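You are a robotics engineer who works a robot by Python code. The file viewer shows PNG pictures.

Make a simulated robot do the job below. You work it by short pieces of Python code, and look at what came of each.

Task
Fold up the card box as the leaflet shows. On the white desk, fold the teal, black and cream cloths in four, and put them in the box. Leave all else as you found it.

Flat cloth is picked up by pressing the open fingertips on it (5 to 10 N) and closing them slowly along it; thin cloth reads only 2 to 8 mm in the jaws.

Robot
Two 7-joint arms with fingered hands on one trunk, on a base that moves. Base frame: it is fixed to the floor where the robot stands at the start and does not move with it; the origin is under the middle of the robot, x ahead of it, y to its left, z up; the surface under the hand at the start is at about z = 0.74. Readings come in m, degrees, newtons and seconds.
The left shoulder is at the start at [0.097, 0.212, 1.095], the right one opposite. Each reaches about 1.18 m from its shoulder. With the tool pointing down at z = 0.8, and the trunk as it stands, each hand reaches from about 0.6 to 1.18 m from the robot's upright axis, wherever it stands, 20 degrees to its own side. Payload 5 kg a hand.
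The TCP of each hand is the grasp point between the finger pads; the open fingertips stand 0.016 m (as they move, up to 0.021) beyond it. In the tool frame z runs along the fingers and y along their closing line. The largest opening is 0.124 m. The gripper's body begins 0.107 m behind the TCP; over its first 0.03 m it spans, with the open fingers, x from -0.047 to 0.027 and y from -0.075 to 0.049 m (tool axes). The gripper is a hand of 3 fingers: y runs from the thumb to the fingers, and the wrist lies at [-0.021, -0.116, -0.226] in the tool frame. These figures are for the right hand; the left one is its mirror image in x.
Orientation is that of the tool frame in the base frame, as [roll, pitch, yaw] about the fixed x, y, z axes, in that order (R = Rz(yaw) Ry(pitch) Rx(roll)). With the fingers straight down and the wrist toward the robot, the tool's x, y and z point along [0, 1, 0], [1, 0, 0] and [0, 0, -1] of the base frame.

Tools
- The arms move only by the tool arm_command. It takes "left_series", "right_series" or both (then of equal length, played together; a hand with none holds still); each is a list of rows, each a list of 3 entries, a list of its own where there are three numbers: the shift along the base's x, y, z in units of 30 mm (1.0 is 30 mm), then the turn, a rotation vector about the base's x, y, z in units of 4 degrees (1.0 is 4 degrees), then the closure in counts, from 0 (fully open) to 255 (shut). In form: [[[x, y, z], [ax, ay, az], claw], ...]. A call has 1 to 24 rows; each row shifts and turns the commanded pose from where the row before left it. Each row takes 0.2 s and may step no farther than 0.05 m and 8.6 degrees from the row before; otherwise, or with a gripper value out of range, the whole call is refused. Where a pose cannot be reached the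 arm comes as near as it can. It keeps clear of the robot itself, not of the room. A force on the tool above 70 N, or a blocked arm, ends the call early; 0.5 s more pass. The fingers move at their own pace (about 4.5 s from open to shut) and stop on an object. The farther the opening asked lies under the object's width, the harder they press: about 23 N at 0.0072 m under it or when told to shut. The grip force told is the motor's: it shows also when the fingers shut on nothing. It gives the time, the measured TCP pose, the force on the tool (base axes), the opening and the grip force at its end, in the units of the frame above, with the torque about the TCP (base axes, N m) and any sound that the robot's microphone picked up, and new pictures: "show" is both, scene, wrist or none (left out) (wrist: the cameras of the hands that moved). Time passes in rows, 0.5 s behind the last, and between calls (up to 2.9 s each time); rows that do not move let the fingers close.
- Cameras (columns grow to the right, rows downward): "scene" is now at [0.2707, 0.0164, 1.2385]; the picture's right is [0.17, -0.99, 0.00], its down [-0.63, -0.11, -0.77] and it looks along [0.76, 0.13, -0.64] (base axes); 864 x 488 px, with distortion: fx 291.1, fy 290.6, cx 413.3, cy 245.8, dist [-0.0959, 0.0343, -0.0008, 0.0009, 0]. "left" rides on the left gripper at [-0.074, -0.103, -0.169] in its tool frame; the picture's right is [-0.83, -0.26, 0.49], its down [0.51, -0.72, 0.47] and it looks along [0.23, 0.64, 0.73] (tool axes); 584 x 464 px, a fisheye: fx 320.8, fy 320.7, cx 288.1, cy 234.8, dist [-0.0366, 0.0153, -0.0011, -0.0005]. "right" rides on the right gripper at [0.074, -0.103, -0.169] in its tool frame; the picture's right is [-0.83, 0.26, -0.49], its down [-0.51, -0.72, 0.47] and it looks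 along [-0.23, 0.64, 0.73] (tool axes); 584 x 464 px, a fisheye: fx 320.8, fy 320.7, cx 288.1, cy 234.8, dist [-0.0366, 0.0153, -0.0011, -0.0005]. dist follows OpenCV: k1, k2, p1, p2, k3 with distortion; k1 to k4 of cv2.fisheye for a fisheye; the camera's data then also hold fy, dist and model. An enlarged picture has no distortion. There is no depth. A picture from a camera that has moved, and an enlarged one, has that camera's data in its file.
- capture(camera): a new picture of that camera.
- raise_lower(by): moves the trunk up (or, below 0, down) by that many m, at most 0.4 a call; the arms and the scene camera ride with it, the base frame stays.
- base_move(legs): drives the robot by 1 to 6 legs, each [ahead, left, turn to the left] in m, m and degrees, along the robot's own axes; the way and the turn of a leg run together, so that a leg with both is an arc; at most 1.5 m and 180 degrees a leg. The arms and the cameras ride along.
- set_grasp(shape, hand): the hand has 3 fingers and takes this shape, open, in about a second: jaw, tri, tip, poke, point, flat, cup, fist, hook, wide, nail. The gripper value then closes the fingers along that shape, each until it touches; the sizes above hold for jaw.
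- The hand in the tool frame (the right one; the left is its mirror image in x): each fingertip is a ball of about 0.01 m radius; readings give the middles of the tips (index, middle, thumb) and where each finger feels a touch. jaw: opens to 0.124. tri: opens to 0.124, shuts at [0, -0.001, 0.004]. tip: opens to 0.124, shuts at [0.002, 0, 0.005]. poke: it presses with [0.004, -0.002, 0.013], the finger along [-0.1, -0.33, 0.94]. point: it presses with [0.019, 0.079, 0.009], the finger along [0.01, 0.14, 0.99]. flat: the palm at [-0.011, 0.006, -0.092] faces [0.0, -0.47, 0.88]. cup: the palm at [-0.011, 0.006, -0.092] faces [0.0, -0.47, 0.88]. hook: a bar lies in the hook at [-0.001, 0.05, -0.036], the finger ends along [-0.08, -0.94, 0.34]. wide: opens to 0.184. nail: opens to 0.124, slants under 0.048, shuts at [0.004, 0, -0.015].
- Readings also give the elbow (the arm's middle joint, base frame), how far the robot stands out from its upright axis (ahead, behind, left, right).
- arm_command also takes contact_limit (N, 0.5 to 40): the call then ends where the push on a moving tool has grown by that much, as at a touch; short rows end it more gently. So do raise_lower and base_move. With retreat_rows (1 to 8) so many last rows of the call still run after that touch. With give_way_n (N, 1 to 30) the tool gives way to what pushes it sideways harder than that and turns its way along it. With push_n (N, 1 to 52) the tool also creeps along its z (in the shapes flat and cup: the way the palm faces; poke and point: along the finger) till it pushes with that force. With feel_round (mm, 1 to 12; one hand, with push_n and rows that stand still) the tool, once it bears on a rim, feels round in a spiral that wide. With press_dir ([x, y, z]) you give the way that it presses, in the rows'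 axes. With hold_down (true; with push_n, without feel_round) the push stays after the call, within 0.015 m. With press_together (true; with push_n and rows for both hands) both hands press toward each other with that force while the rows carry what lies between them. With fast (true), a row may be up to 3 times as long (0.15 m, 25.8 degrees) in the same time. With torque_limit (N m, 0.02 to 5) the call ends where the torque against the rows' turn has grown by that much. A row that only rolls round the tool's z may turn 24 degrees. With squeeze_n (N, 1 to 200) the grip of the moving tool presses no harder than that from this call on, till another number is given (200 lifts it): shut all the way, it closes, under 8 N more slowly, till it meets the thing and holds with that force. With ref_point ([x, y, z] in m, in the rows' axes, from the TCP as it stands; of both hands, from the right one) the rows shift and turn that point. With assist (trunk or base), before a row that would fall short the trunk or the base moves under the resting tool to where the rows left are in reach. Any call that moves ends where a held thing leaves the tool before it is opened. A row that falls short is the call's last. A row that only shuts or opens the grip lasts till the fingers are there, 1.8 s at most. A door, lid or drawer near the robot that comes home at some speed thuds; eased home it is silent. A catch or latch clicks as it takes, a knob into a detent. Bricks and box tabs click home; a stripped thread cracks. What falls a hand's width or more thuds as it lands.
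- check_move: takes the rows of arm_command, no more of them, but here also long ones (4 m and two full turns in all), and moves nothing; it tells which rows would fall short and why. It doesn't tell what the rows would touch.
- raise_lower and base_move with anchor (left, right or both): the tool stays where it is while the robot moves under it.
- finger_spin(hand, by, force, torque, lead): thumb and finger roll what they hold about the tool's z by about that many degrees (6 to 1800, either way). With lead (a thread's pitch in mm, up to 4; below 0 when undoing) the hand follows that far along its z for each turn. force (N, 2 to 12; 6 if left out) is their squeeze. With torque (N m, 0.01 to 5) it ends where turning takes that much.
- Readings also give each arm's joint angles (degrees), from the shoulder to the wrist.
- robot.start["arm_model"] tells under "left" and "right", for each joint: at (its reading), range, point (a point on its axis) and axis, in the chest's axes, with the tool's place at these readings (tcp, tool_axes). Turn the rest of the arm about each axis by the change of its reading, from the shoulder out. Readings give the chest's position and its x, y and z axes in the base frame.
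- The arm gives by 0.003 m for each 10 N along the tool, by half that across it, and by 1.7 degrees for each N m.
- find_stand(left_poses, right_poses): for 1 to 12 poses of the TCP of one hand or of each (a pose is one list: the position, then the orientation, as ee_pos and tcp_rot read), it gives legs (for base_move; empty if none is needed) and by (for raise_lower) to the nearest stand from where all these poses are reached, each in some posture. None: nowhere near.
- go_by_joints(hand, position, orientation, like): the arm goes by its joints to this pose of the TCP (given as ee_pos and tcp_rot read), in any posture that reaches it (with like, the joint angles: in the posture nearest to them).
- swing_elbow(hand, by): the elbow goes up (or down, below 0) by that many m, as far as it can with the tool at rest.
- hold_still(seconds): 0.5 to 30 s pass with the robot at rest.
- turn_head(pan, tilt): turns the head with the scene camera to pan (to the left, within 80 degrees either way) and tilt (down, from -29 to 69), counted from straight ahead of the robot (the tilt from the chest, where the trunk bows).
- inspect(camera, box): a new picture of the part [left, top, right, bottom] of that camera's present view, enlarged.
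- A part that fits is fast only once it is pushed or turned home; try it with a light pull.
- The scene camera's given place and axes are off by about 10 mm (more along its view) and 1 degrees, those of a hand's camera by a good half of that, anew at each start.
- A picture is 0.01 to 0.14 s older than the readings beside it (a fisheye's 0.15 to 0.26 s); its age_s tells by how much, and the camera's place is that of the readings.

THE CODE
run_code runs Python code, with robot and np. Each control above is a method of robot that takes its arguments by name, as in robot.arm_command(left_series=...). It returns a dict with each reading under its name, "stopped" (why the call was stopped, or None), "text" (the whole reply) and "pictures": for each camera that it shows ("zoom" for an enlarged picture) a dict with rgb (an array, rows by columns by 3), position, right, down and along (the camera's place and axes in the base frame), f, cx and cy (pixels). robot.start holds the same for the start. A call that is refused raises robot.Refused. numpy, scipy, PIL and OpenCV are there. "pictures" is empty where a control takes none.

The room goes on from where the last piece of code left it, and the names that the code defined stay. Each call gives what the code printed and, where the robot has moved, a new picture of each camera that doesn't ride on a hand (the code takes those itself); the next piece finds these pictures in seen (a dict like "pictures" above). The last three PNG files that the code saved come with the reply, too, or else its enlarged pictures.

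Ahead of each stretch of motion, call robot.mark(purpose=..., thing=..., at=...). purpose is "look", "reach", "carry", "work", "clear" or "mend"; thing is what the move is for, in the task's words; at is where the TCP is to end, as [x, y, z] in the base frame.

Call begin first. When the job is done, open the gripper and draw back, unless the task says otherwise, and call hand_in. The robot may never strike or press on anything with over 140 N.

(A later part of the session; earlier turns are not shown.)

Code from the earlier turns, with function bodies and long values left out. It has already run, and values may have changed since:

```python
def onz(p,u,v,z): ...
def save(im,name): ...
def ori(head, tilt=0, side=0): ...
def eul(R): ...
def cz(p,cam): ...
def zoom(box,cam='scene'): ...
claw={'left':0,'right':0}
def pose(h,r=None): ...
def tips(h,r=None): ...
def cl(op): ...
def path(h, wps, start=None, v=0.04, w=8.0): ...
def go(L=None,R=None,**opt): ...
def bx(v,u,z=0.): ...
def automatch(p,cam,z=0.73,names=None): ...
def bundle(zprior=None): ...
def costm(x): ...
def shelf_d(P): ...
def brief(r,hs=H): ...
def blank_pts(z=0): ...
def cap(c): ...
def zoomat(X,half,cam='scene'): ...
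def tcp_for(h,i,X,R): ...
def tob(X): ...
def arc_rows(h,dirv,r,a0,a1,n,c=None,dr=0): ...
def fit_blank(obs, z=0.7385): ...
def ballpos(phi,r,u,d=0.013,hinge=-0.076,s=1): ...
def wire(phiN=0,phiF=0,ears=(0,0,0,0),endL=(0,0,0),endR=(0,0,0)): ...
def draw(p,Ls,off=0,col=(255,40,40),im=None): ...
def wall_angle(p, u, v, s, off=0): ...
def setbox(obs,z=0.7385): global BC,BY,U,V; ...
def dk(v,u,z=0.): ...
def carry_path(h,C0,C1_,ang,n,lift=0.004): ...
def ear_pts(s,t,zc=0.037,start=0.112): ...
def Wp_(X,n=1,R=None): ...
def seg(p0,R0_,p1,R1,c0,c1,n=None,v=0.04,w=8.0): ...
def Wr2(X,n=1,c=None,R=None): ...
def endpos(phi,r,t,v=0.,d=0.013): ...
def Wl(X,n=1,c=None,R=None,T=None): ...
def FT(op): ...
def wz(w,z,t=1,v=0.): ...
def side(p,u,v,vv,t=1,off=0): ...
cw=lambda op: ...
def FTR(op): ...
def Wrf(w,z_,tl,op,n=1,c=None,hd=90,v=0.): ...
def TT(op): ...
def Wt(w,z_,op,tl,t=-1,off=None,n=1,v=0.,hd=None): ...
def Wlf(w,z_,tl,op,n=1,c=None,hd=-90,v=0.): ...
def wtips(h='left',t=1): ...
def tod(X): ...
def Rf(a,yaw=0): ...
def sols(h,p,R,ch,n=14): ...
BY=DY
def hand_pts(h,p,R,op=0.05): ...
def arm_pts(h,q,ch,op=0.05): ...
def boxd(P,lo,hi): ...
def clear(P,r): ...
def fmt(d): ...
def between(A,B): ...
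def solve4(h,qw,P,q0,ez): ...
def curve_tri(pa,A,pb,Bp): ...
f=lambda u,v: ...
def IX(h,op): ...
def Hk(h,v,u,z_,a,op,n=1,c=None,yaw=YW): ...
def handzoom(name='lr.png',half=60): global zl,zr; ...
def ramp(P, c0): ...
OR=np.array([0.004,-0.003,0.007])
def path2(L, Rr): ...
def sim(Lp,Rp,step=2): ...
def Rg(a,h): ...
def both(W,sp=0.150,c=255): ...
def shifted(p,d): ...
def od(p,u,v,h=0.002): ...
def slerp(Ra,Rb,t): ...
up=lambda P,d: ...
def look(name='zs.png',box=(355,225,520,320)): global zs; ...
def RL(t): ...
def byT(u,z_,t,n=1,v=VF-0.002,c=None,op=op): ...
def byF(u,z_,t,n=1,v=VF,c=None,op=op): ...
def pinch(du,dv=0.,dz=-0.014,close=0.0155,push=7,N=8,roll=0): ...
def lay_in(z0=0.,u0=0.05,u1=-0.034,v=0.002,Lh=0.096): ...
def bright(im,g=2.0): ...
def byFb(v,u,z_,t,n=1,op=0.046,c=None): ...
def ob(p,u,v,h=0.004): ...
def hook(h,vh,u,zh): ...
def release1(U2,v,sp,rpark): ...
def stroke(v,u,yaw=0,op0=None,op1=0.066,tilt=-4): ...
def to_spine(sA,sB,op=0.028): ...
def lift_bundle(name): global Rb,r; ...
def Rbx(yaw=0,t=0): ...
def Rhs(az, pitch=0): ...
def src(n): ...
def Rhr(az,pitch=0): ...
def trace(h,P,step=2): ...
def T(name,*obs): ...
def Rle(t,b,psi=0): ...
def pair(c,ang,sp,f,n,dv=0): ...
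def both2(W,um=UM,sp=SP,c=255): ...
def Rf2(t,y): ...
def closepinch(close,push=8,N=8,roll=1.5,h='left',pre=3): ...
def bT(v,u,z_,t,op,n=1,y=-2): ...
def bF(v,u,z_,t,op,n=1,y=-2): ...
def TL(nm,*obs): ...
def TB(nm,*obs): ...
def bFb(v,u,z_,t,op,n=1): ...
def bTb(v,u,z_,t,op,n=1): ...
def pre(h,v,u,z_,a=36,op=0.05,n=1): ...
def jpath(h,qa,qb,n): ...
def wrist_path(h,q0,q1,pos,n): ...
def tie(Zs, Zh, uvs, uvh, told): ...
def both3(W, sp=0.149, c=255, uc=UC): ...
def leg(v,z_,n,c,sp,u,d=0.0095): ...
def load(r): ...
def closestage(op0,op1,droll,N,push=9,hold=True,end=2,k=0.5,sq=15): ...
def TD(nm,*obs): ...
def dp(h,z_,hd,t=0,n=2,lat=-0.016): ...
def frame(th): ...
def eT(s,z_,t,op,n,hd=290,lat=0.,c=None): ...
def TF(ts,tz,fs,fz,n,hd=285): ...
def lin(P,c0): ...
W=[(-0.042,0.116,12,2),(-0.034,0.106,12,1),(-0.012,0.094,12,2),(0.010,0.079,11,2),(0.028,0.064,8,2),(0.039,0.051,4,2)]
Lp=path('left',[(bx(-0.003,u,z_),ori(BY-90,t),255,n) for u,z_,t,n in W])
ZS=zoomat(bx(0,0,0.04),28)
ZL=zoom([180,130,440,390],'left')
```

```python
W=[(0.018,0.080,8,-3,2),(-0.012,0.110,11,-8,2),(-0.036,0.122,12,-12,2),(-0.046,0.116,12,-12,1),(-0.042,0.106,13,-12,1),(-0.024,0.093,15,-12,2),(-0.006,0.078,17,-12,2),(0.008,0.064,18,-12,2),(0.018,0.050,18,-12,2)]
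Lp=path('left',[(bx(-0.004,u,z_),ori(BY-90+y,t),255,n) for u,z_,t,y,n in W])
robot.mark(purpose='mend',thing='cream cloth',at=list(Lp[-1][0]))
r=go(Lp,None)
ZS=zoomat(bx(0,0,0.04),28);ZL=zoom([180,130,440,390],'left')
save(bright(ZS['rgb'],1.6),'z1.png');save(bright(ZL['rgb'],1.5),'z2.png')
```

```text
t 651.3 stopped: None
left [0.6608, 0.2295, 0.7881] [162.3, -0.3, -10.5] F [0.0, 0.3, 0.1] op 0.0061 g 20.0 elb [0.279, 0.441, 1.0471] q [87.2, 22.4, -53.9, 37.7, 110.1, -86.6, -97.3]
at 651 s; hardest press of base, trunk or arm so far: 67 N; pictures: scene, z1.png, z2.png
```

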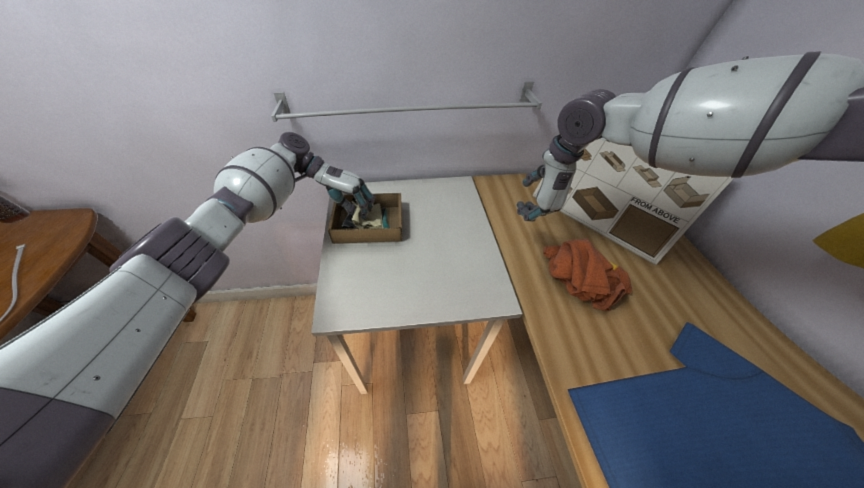

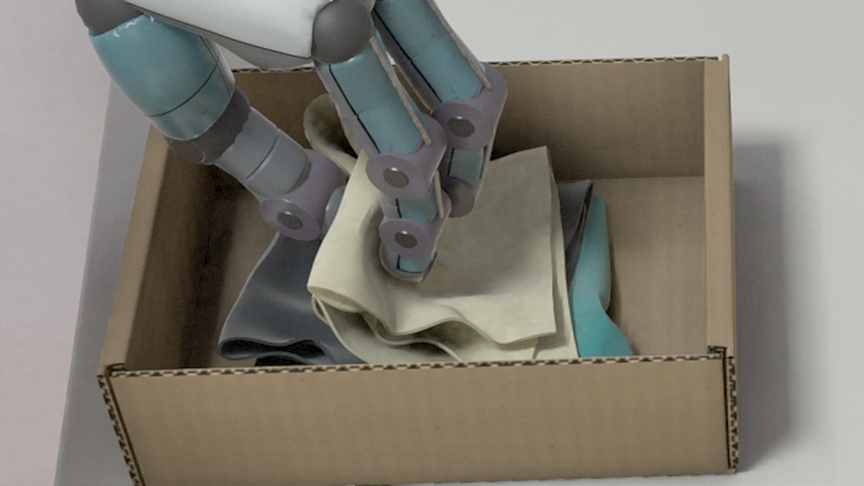

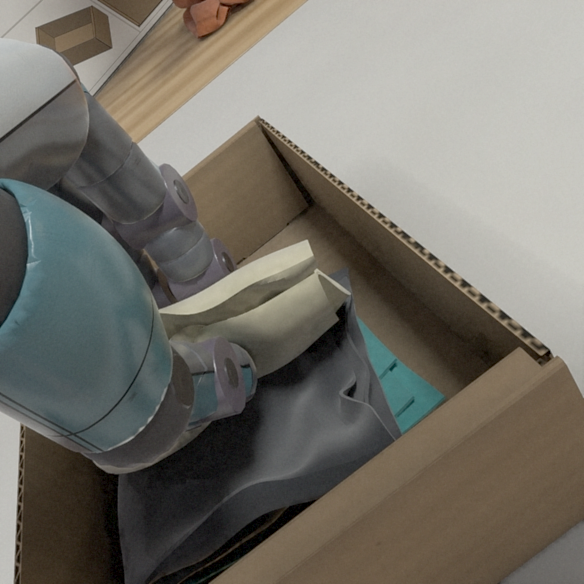

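```python
def bFy(v,u,z_,t,op,n=1,y=-6): R=ori(BY-90+y,t);return (bx(v,u,z_)-R@FT(op),R,cl(op),n)
print([tob(t).round(4) for t in tips('left')])
Lp=lin(path('left',[bFy(-0.002,0.006,0.050,2,0.018,3,-10),bFy(-0.002,0.006,0.051,-16,0.036,5,-8)]),255)
robot.mark(purpose='clear',thing='cream cloth',at=list(Lp[-1][0]))
r=go(Lp,None)
print([tob(t).round(4) for t in tips('left')])
ZS=zoomat(bx(0,0,0.04),28);ZL=zoom([180,130,440,390],'left')
save(bright(ZS['rgb'],1.6),'z1.png');save(bright(ZL['rgb'],1.5),'z2.png')
```

```text
[array([-0.0153,  0.0083,  0.0485]), array([0.0095, 0.0058, 0.0495]), array([-0.0036,  0.0251,  0.0448])]
t 653.4 stopped: None
left [0.6621, 0.2436, 0.8018] [-164.2, 0.2, -6.1] F [0.5, 0.5, -0.7] op 0.0361 g 0.0 elb [0.286, 0.4698, 1.0869] q [93.5, 26.6, -69.6, 58.0, 87.7, -79.5, -70.3]
[array([-0.0147,  0.008 ,  0.0504]), array([0.011 , 0.0038, 0.051 ]), array([0.0011, 0.0598, 0.0686])]
at 653 s; hardest press of base, trunk or arm so far: 67 N; pictures: scene, z1.png, z2.png
```

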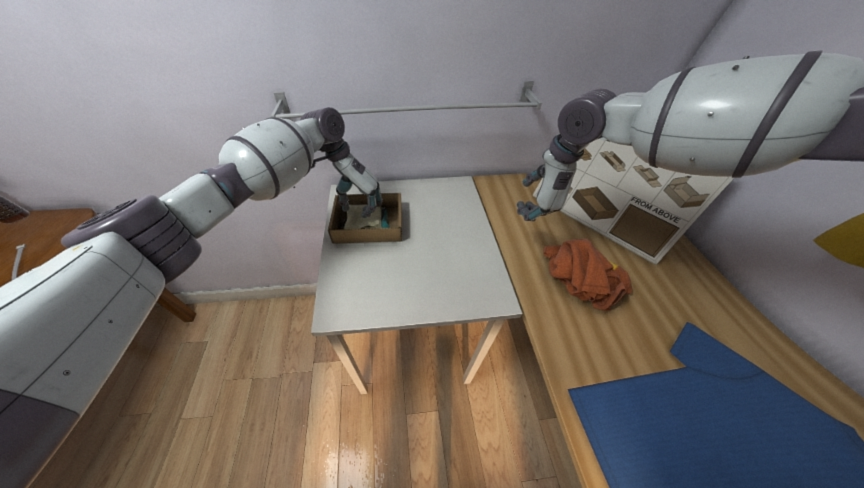

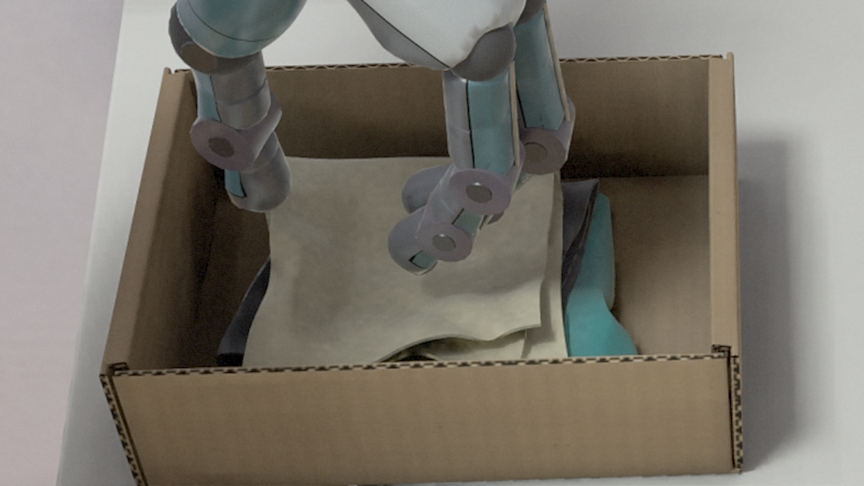

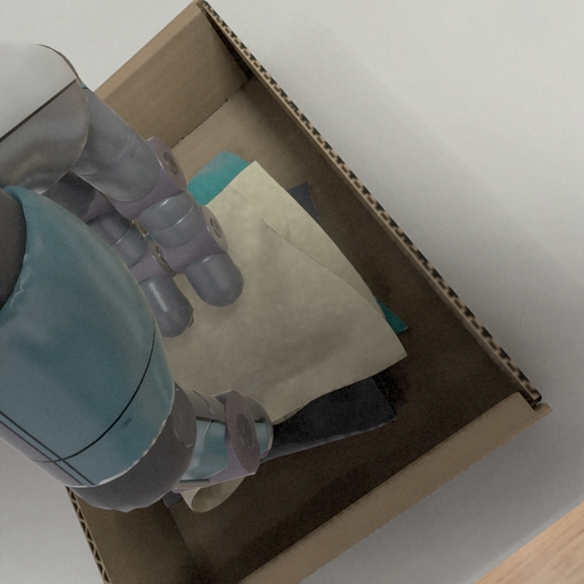

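```python
Lp=path('left',[(bx(-0.004,0.04,0.105),ori(BY-96,-12),cl(0.04),2),(bx(-0.01,0.075,0.135),ori(BY-92,-4),cl(0.04),2)])
r=go(Lp,None)
ZS=zoomat(bx(0,0,0.04),22);ZL=zoomat(bx(-0.01,0.01,0.03),75,'left')
save(bright(ZS['rgb'],1.7),'z1.png');save(bright(ZL['rgb'],1.6),'z2.png')
```

```text
t 655.2 stopped: None
left [0.6528, 0.2869, 0.8742] [-176.2, 0.0, -0.8] F [0.3, 0.3, 0.0] op 0.0403 g 0.1 elb [0.257, 0.531, 1.098] q [92.7, 34.6, -62.2, 63.2, 97.5, -80.5, -69.4]
at 655 s; hardest press of base, trunk or arm so far: 67 N; pictures: scene, z1.png, z2.png
```

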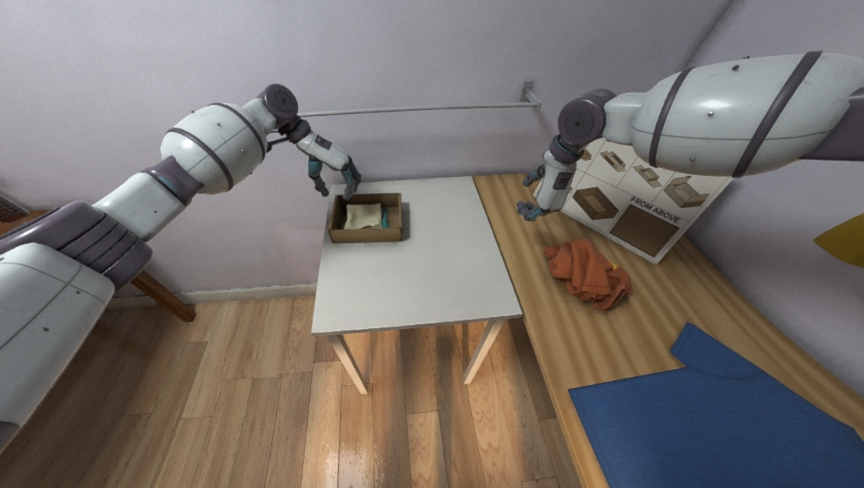

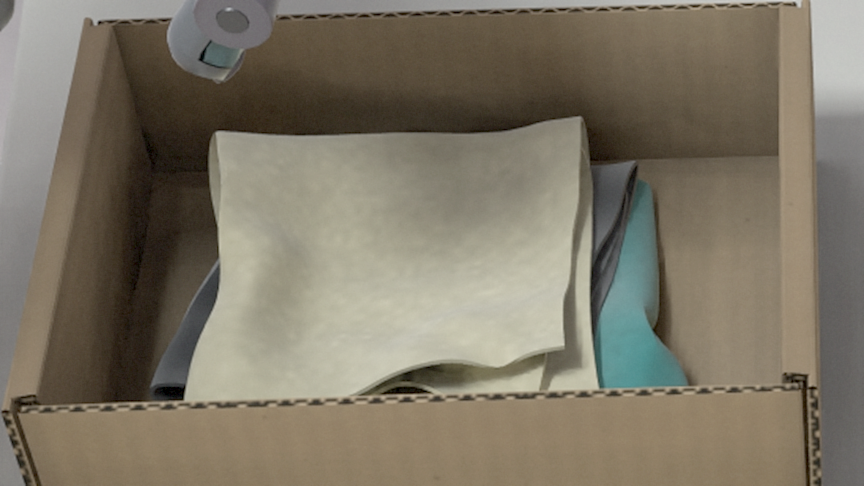

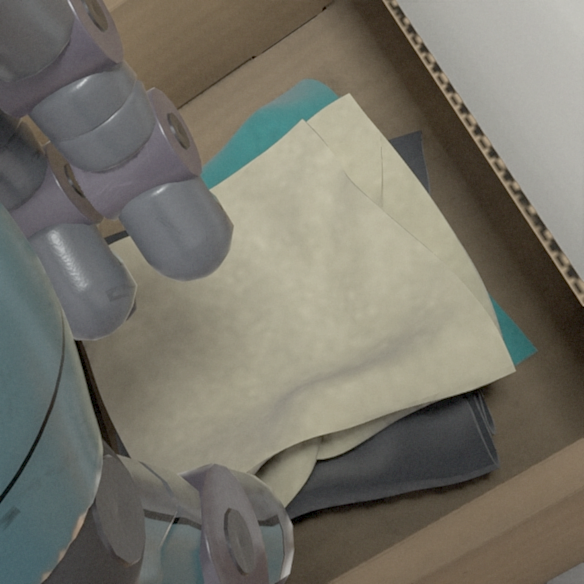

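```python
TB('L4',(ZS,564,347),(ZL,305,120));print('L3',ob(ZL,383,143,0.026),'L2',ob(ZL,351,94,0.02),'upper fold end',ob(ZL,515,372,0.03),ob(ZL,515,372,0.04))
for nm,q in (('apex',(216,131)),('spine end',(582,117))): print(nm,[ob(ZS,*q,h).tolist() for h in (0.04,0.05,0.06)])
print('near edge');curve_tri(ZS,[(500,366),(460,360),(420,365),(385,381)],ZL,[(305,120),(340,170),(375,203),(420,240),(465,290),(490,320),(515,372)])
print('fold edge');curve_tri(ZS,[(187,395),(200,335),(216,300),(220,260),(221,200)],ZL,[(515,372),(460,392),(400,410),(330,433),(280,455),(250,478)])
print(tob(dk(0.06,-0.0,0)),tob(dk(0,0,0.03)))
ZL2=zoomat(bx(-0.04,-0.025,0.025),28,'left');save(bright(ZL2['rgb'],1.4),'z1.png')
ZR=zoomat(bx(0,0,0.03)+OR,50,'right');save(bright(ZR['rgb'],1.6),'z2.png')
```

```text
L4 [-0.035 -0.034  0.033] [0.0021, 0.0021]
L3 [-0.0534 -0.0152] L2 [-0.0514 -0.0412] upper fold end [-0.0549  0.0669] [-0.0559  0.0708]
apex [[0.0491, 0.0689], [0.0379, 0.0657], [0.0266, 0.0625]]
spine end [[0.0533, -0.0361], [0.042, -0.0376], [0.0306, -0.0391]]
near edge
   (500, 366) [330. 156.] [ 0.3095 -0.1527  0.0332] [0.0002, 0.0002]
   (460, 360) [342. 172.] [ 0.3085 -0.1424  0.0376] [0.0002, 0.0002]
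   (420, 365) [362. 191.] [ 0.3063 -0.132   0.0392] [0.0, 0.0]
   (385, 381) [391. 216.] [ 0.3039 -0.122   0.0362] [0.0002, 0.0002]
fold edge
   (187, 395) [484. 383.] [ 0.3075 -0.0685  0.0327] [0.0001, 0.0001]
   (200, 335) [413. 406.] [ 0.3253 -0.0718  0.0375] [0.0001, 0.0001]
   (216, 300) [365. 422.] [ 0.338  -0.0755  0.0378] [0.0, 0.0]
   (220, 260) [319. 438.] [ 0.3496 -0.0768  0.0419] [0.0001, 0.0001]
   (221, 200) [250. 478.] [ 0.37   -0.0766  0.0456] [0.0, 0.0]
[-0.2987  0.115  -0.002 ] [-0.3585  0.1104  0.028 ]
at 655 s; hardest press of base, trunk or arm so far: 67 N; pictures: z1.png, z2.png
```

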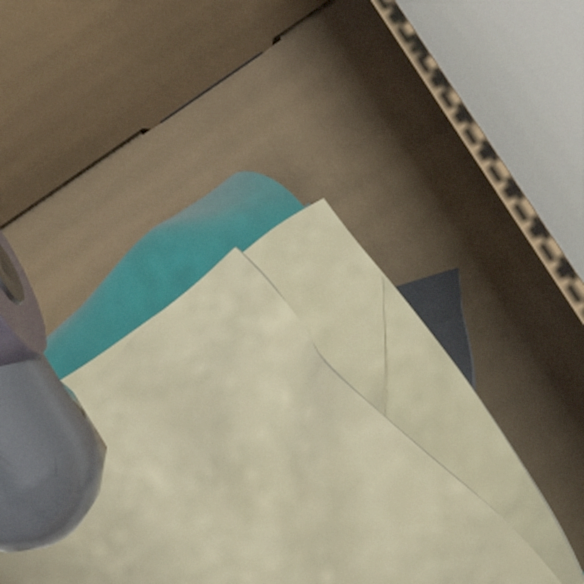

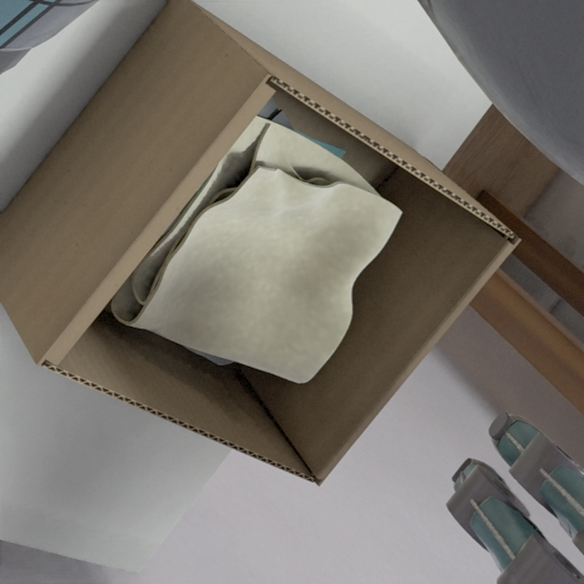

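```python
ZRs=shifted(ZR,OR)
TB('apex',(ZS,216,131),(ZRs,301,383));TB('spine end',(ZS,582,117),(ZRs,130,325));TB('L4',(ZS,564,347),(ZRs,259,167));TB('fold end',(ZL,515,372),(ZRs,403,212));TB('rim',(ZS,84,20),(ZRs,319,485))
S=cap('scene');Z=zoom([500,90,760,330]);save(bright(Z['rgb'],1.3),'z1.png')
save(robot.start['pictures']['scene']['rgb'],'z2.png')
Zb=zoom([305,175,425,255]);save(draw(Zb,[[bx(-.076,-.1025,0),bx(-.076,.1025,0),bx(-.076,.1025,.0585),bx(-.076,-.1025,.0585),bx(-.076,-.1025,0)]],im=bright(Zb['rgb'],1.5)),'z3.png')
```

```text
apex [0.039 0.066 0.049] [0.0001, 0.0001]
spine end [ 0.058 -0.035  0.036] [0.0004, 0.0004]
L4 [-0.035 -0.036  0.035] [0.0, 0.0]
fold end [-0.055  0.068  0.033] [0.0006, 0.0006]
rim [0.075 0.107 0.06 ] [0.0001, 0.0001]
at 655 s; hardest press of base, trunk or arm so far: 67 N; pictures: z1.png, z2.png, z3.png
```

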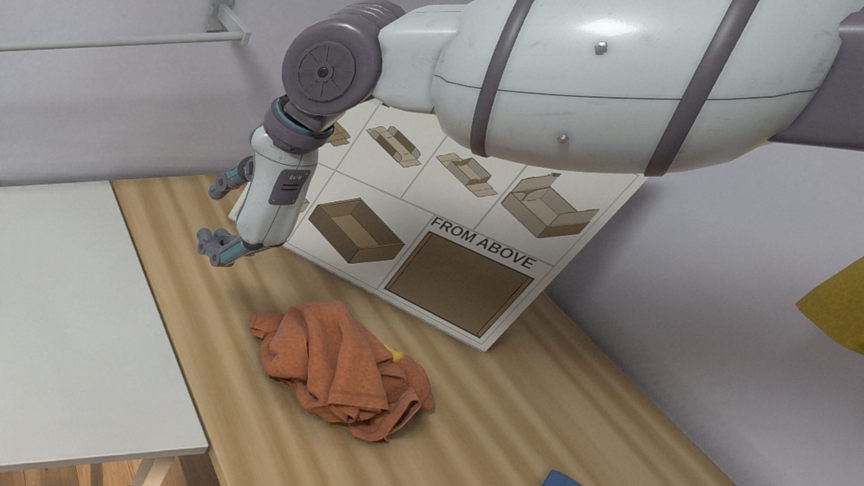

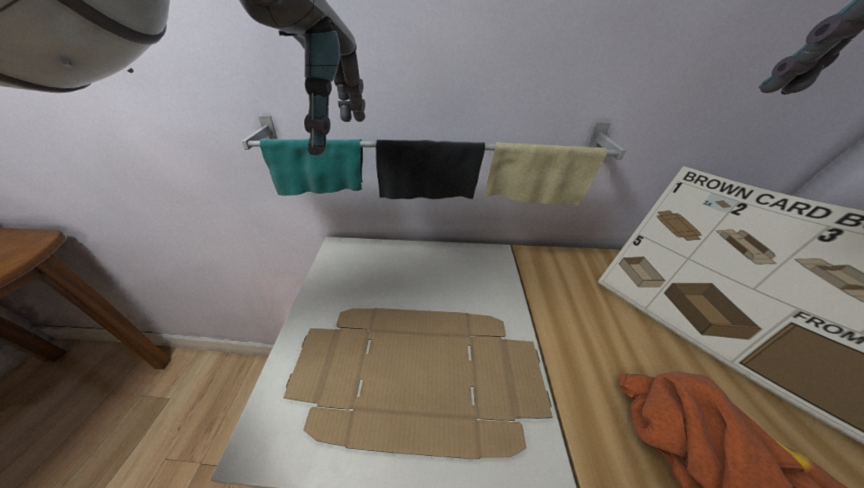

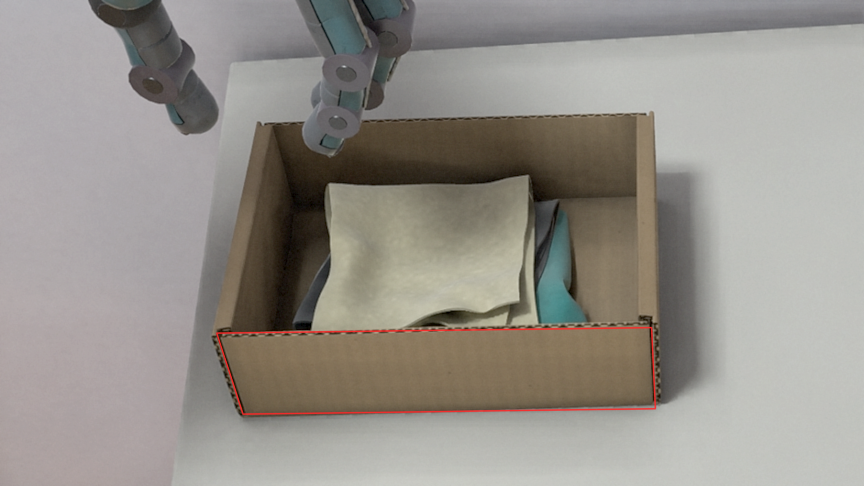

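```python
S0=cz(robot.start['pictures']['scene'],'S')
print('orange tip then/now',onz(S0,620,380,0.745).round(3),onz(Z,250,320,0.745).round(3),'leaflet corner',onz(S0,598,283,0.7365).round(3),dk(0.441,-0.71,0).round(3))
pl,Rl=pose('left');pr,Rr_=pose('right')
Lp=lin(path('left',[(dk(0.20,-0.03,0.25),Rl,0,9)]),claw['left']);Rp=lin(path('right',[(dk(0.20,-0.55,0.25),Rr_,0,9)]),claw['right'])
sim(Lp,Rp)
robot.mark(purpose='clear',thing='card box',at=list(Lp[-1][0]))
r=go(Lp,Rp)
Zb=zoomat(bx(0,0,0.03),30);save(bright(Zb['rgb'],1.5),'z1.png')
```

```text
orange tip then/now [ 0.559 -0.315  0.745] [ 0.564 -0.312  0.745] leaflet corner [ 0.814 -0.352  0.736] [ 0.816 -0.348  0.736]
{'l_box': 0.071, 'l_rail': 0.083, 'r_orange': 0.099} between 0.391 margin 28 {'left': [92.0, 52.0, -59.0, 97.0, 102.0, -81.0, -51.0], 'right': [126.0, 58.0, -105.0, 105.0, 94.0, -70.0, -140.0]}
t 657.6 stopped: None
left [0.5066, 0.304, 0.9861] [-176.1, 0.0, -0.8] F [0.3, 0.1, -0.1] op 0.1 g 0.1 elb [0.1679, 0.6472, 1.1339] q [92.1, 52.6, -59.2, 96.5, 102.4, -81.4, -51.4]
right [0.5593, -0.2139, 0.9863] [-134.1, 8.1, -83.4] F [-0.3, -0.5, 0.3] op 0.0966 g 0.1 elb [0.1528, -0.522, 1.3159] q [133.3, 57.1, -114.4, 105.6, 96.7, -65.9, -140.2]
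at 658 s; hardest press of base, trunk or arm so far: 67 N; pictures: scene, z1.png
```

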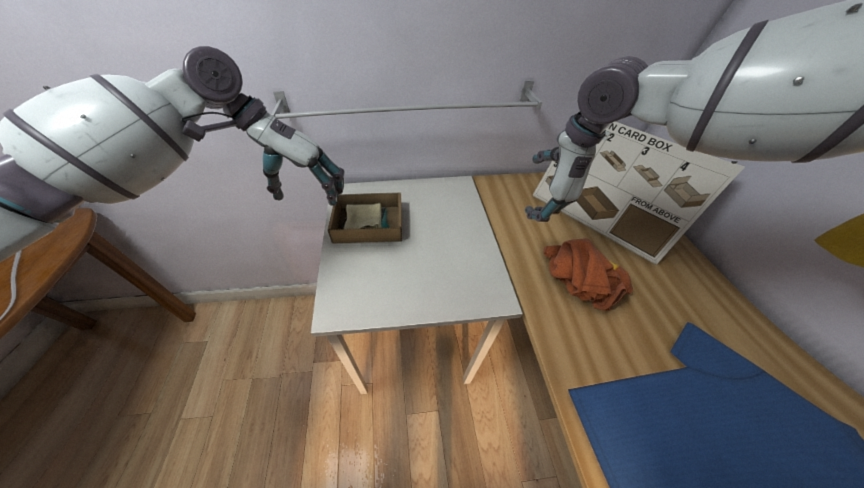

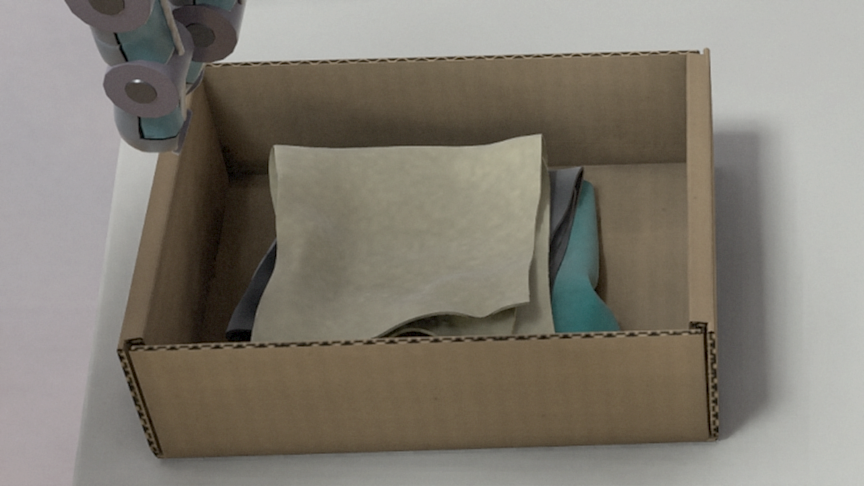

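Request:
hand_in()

```text
Handed in.
```

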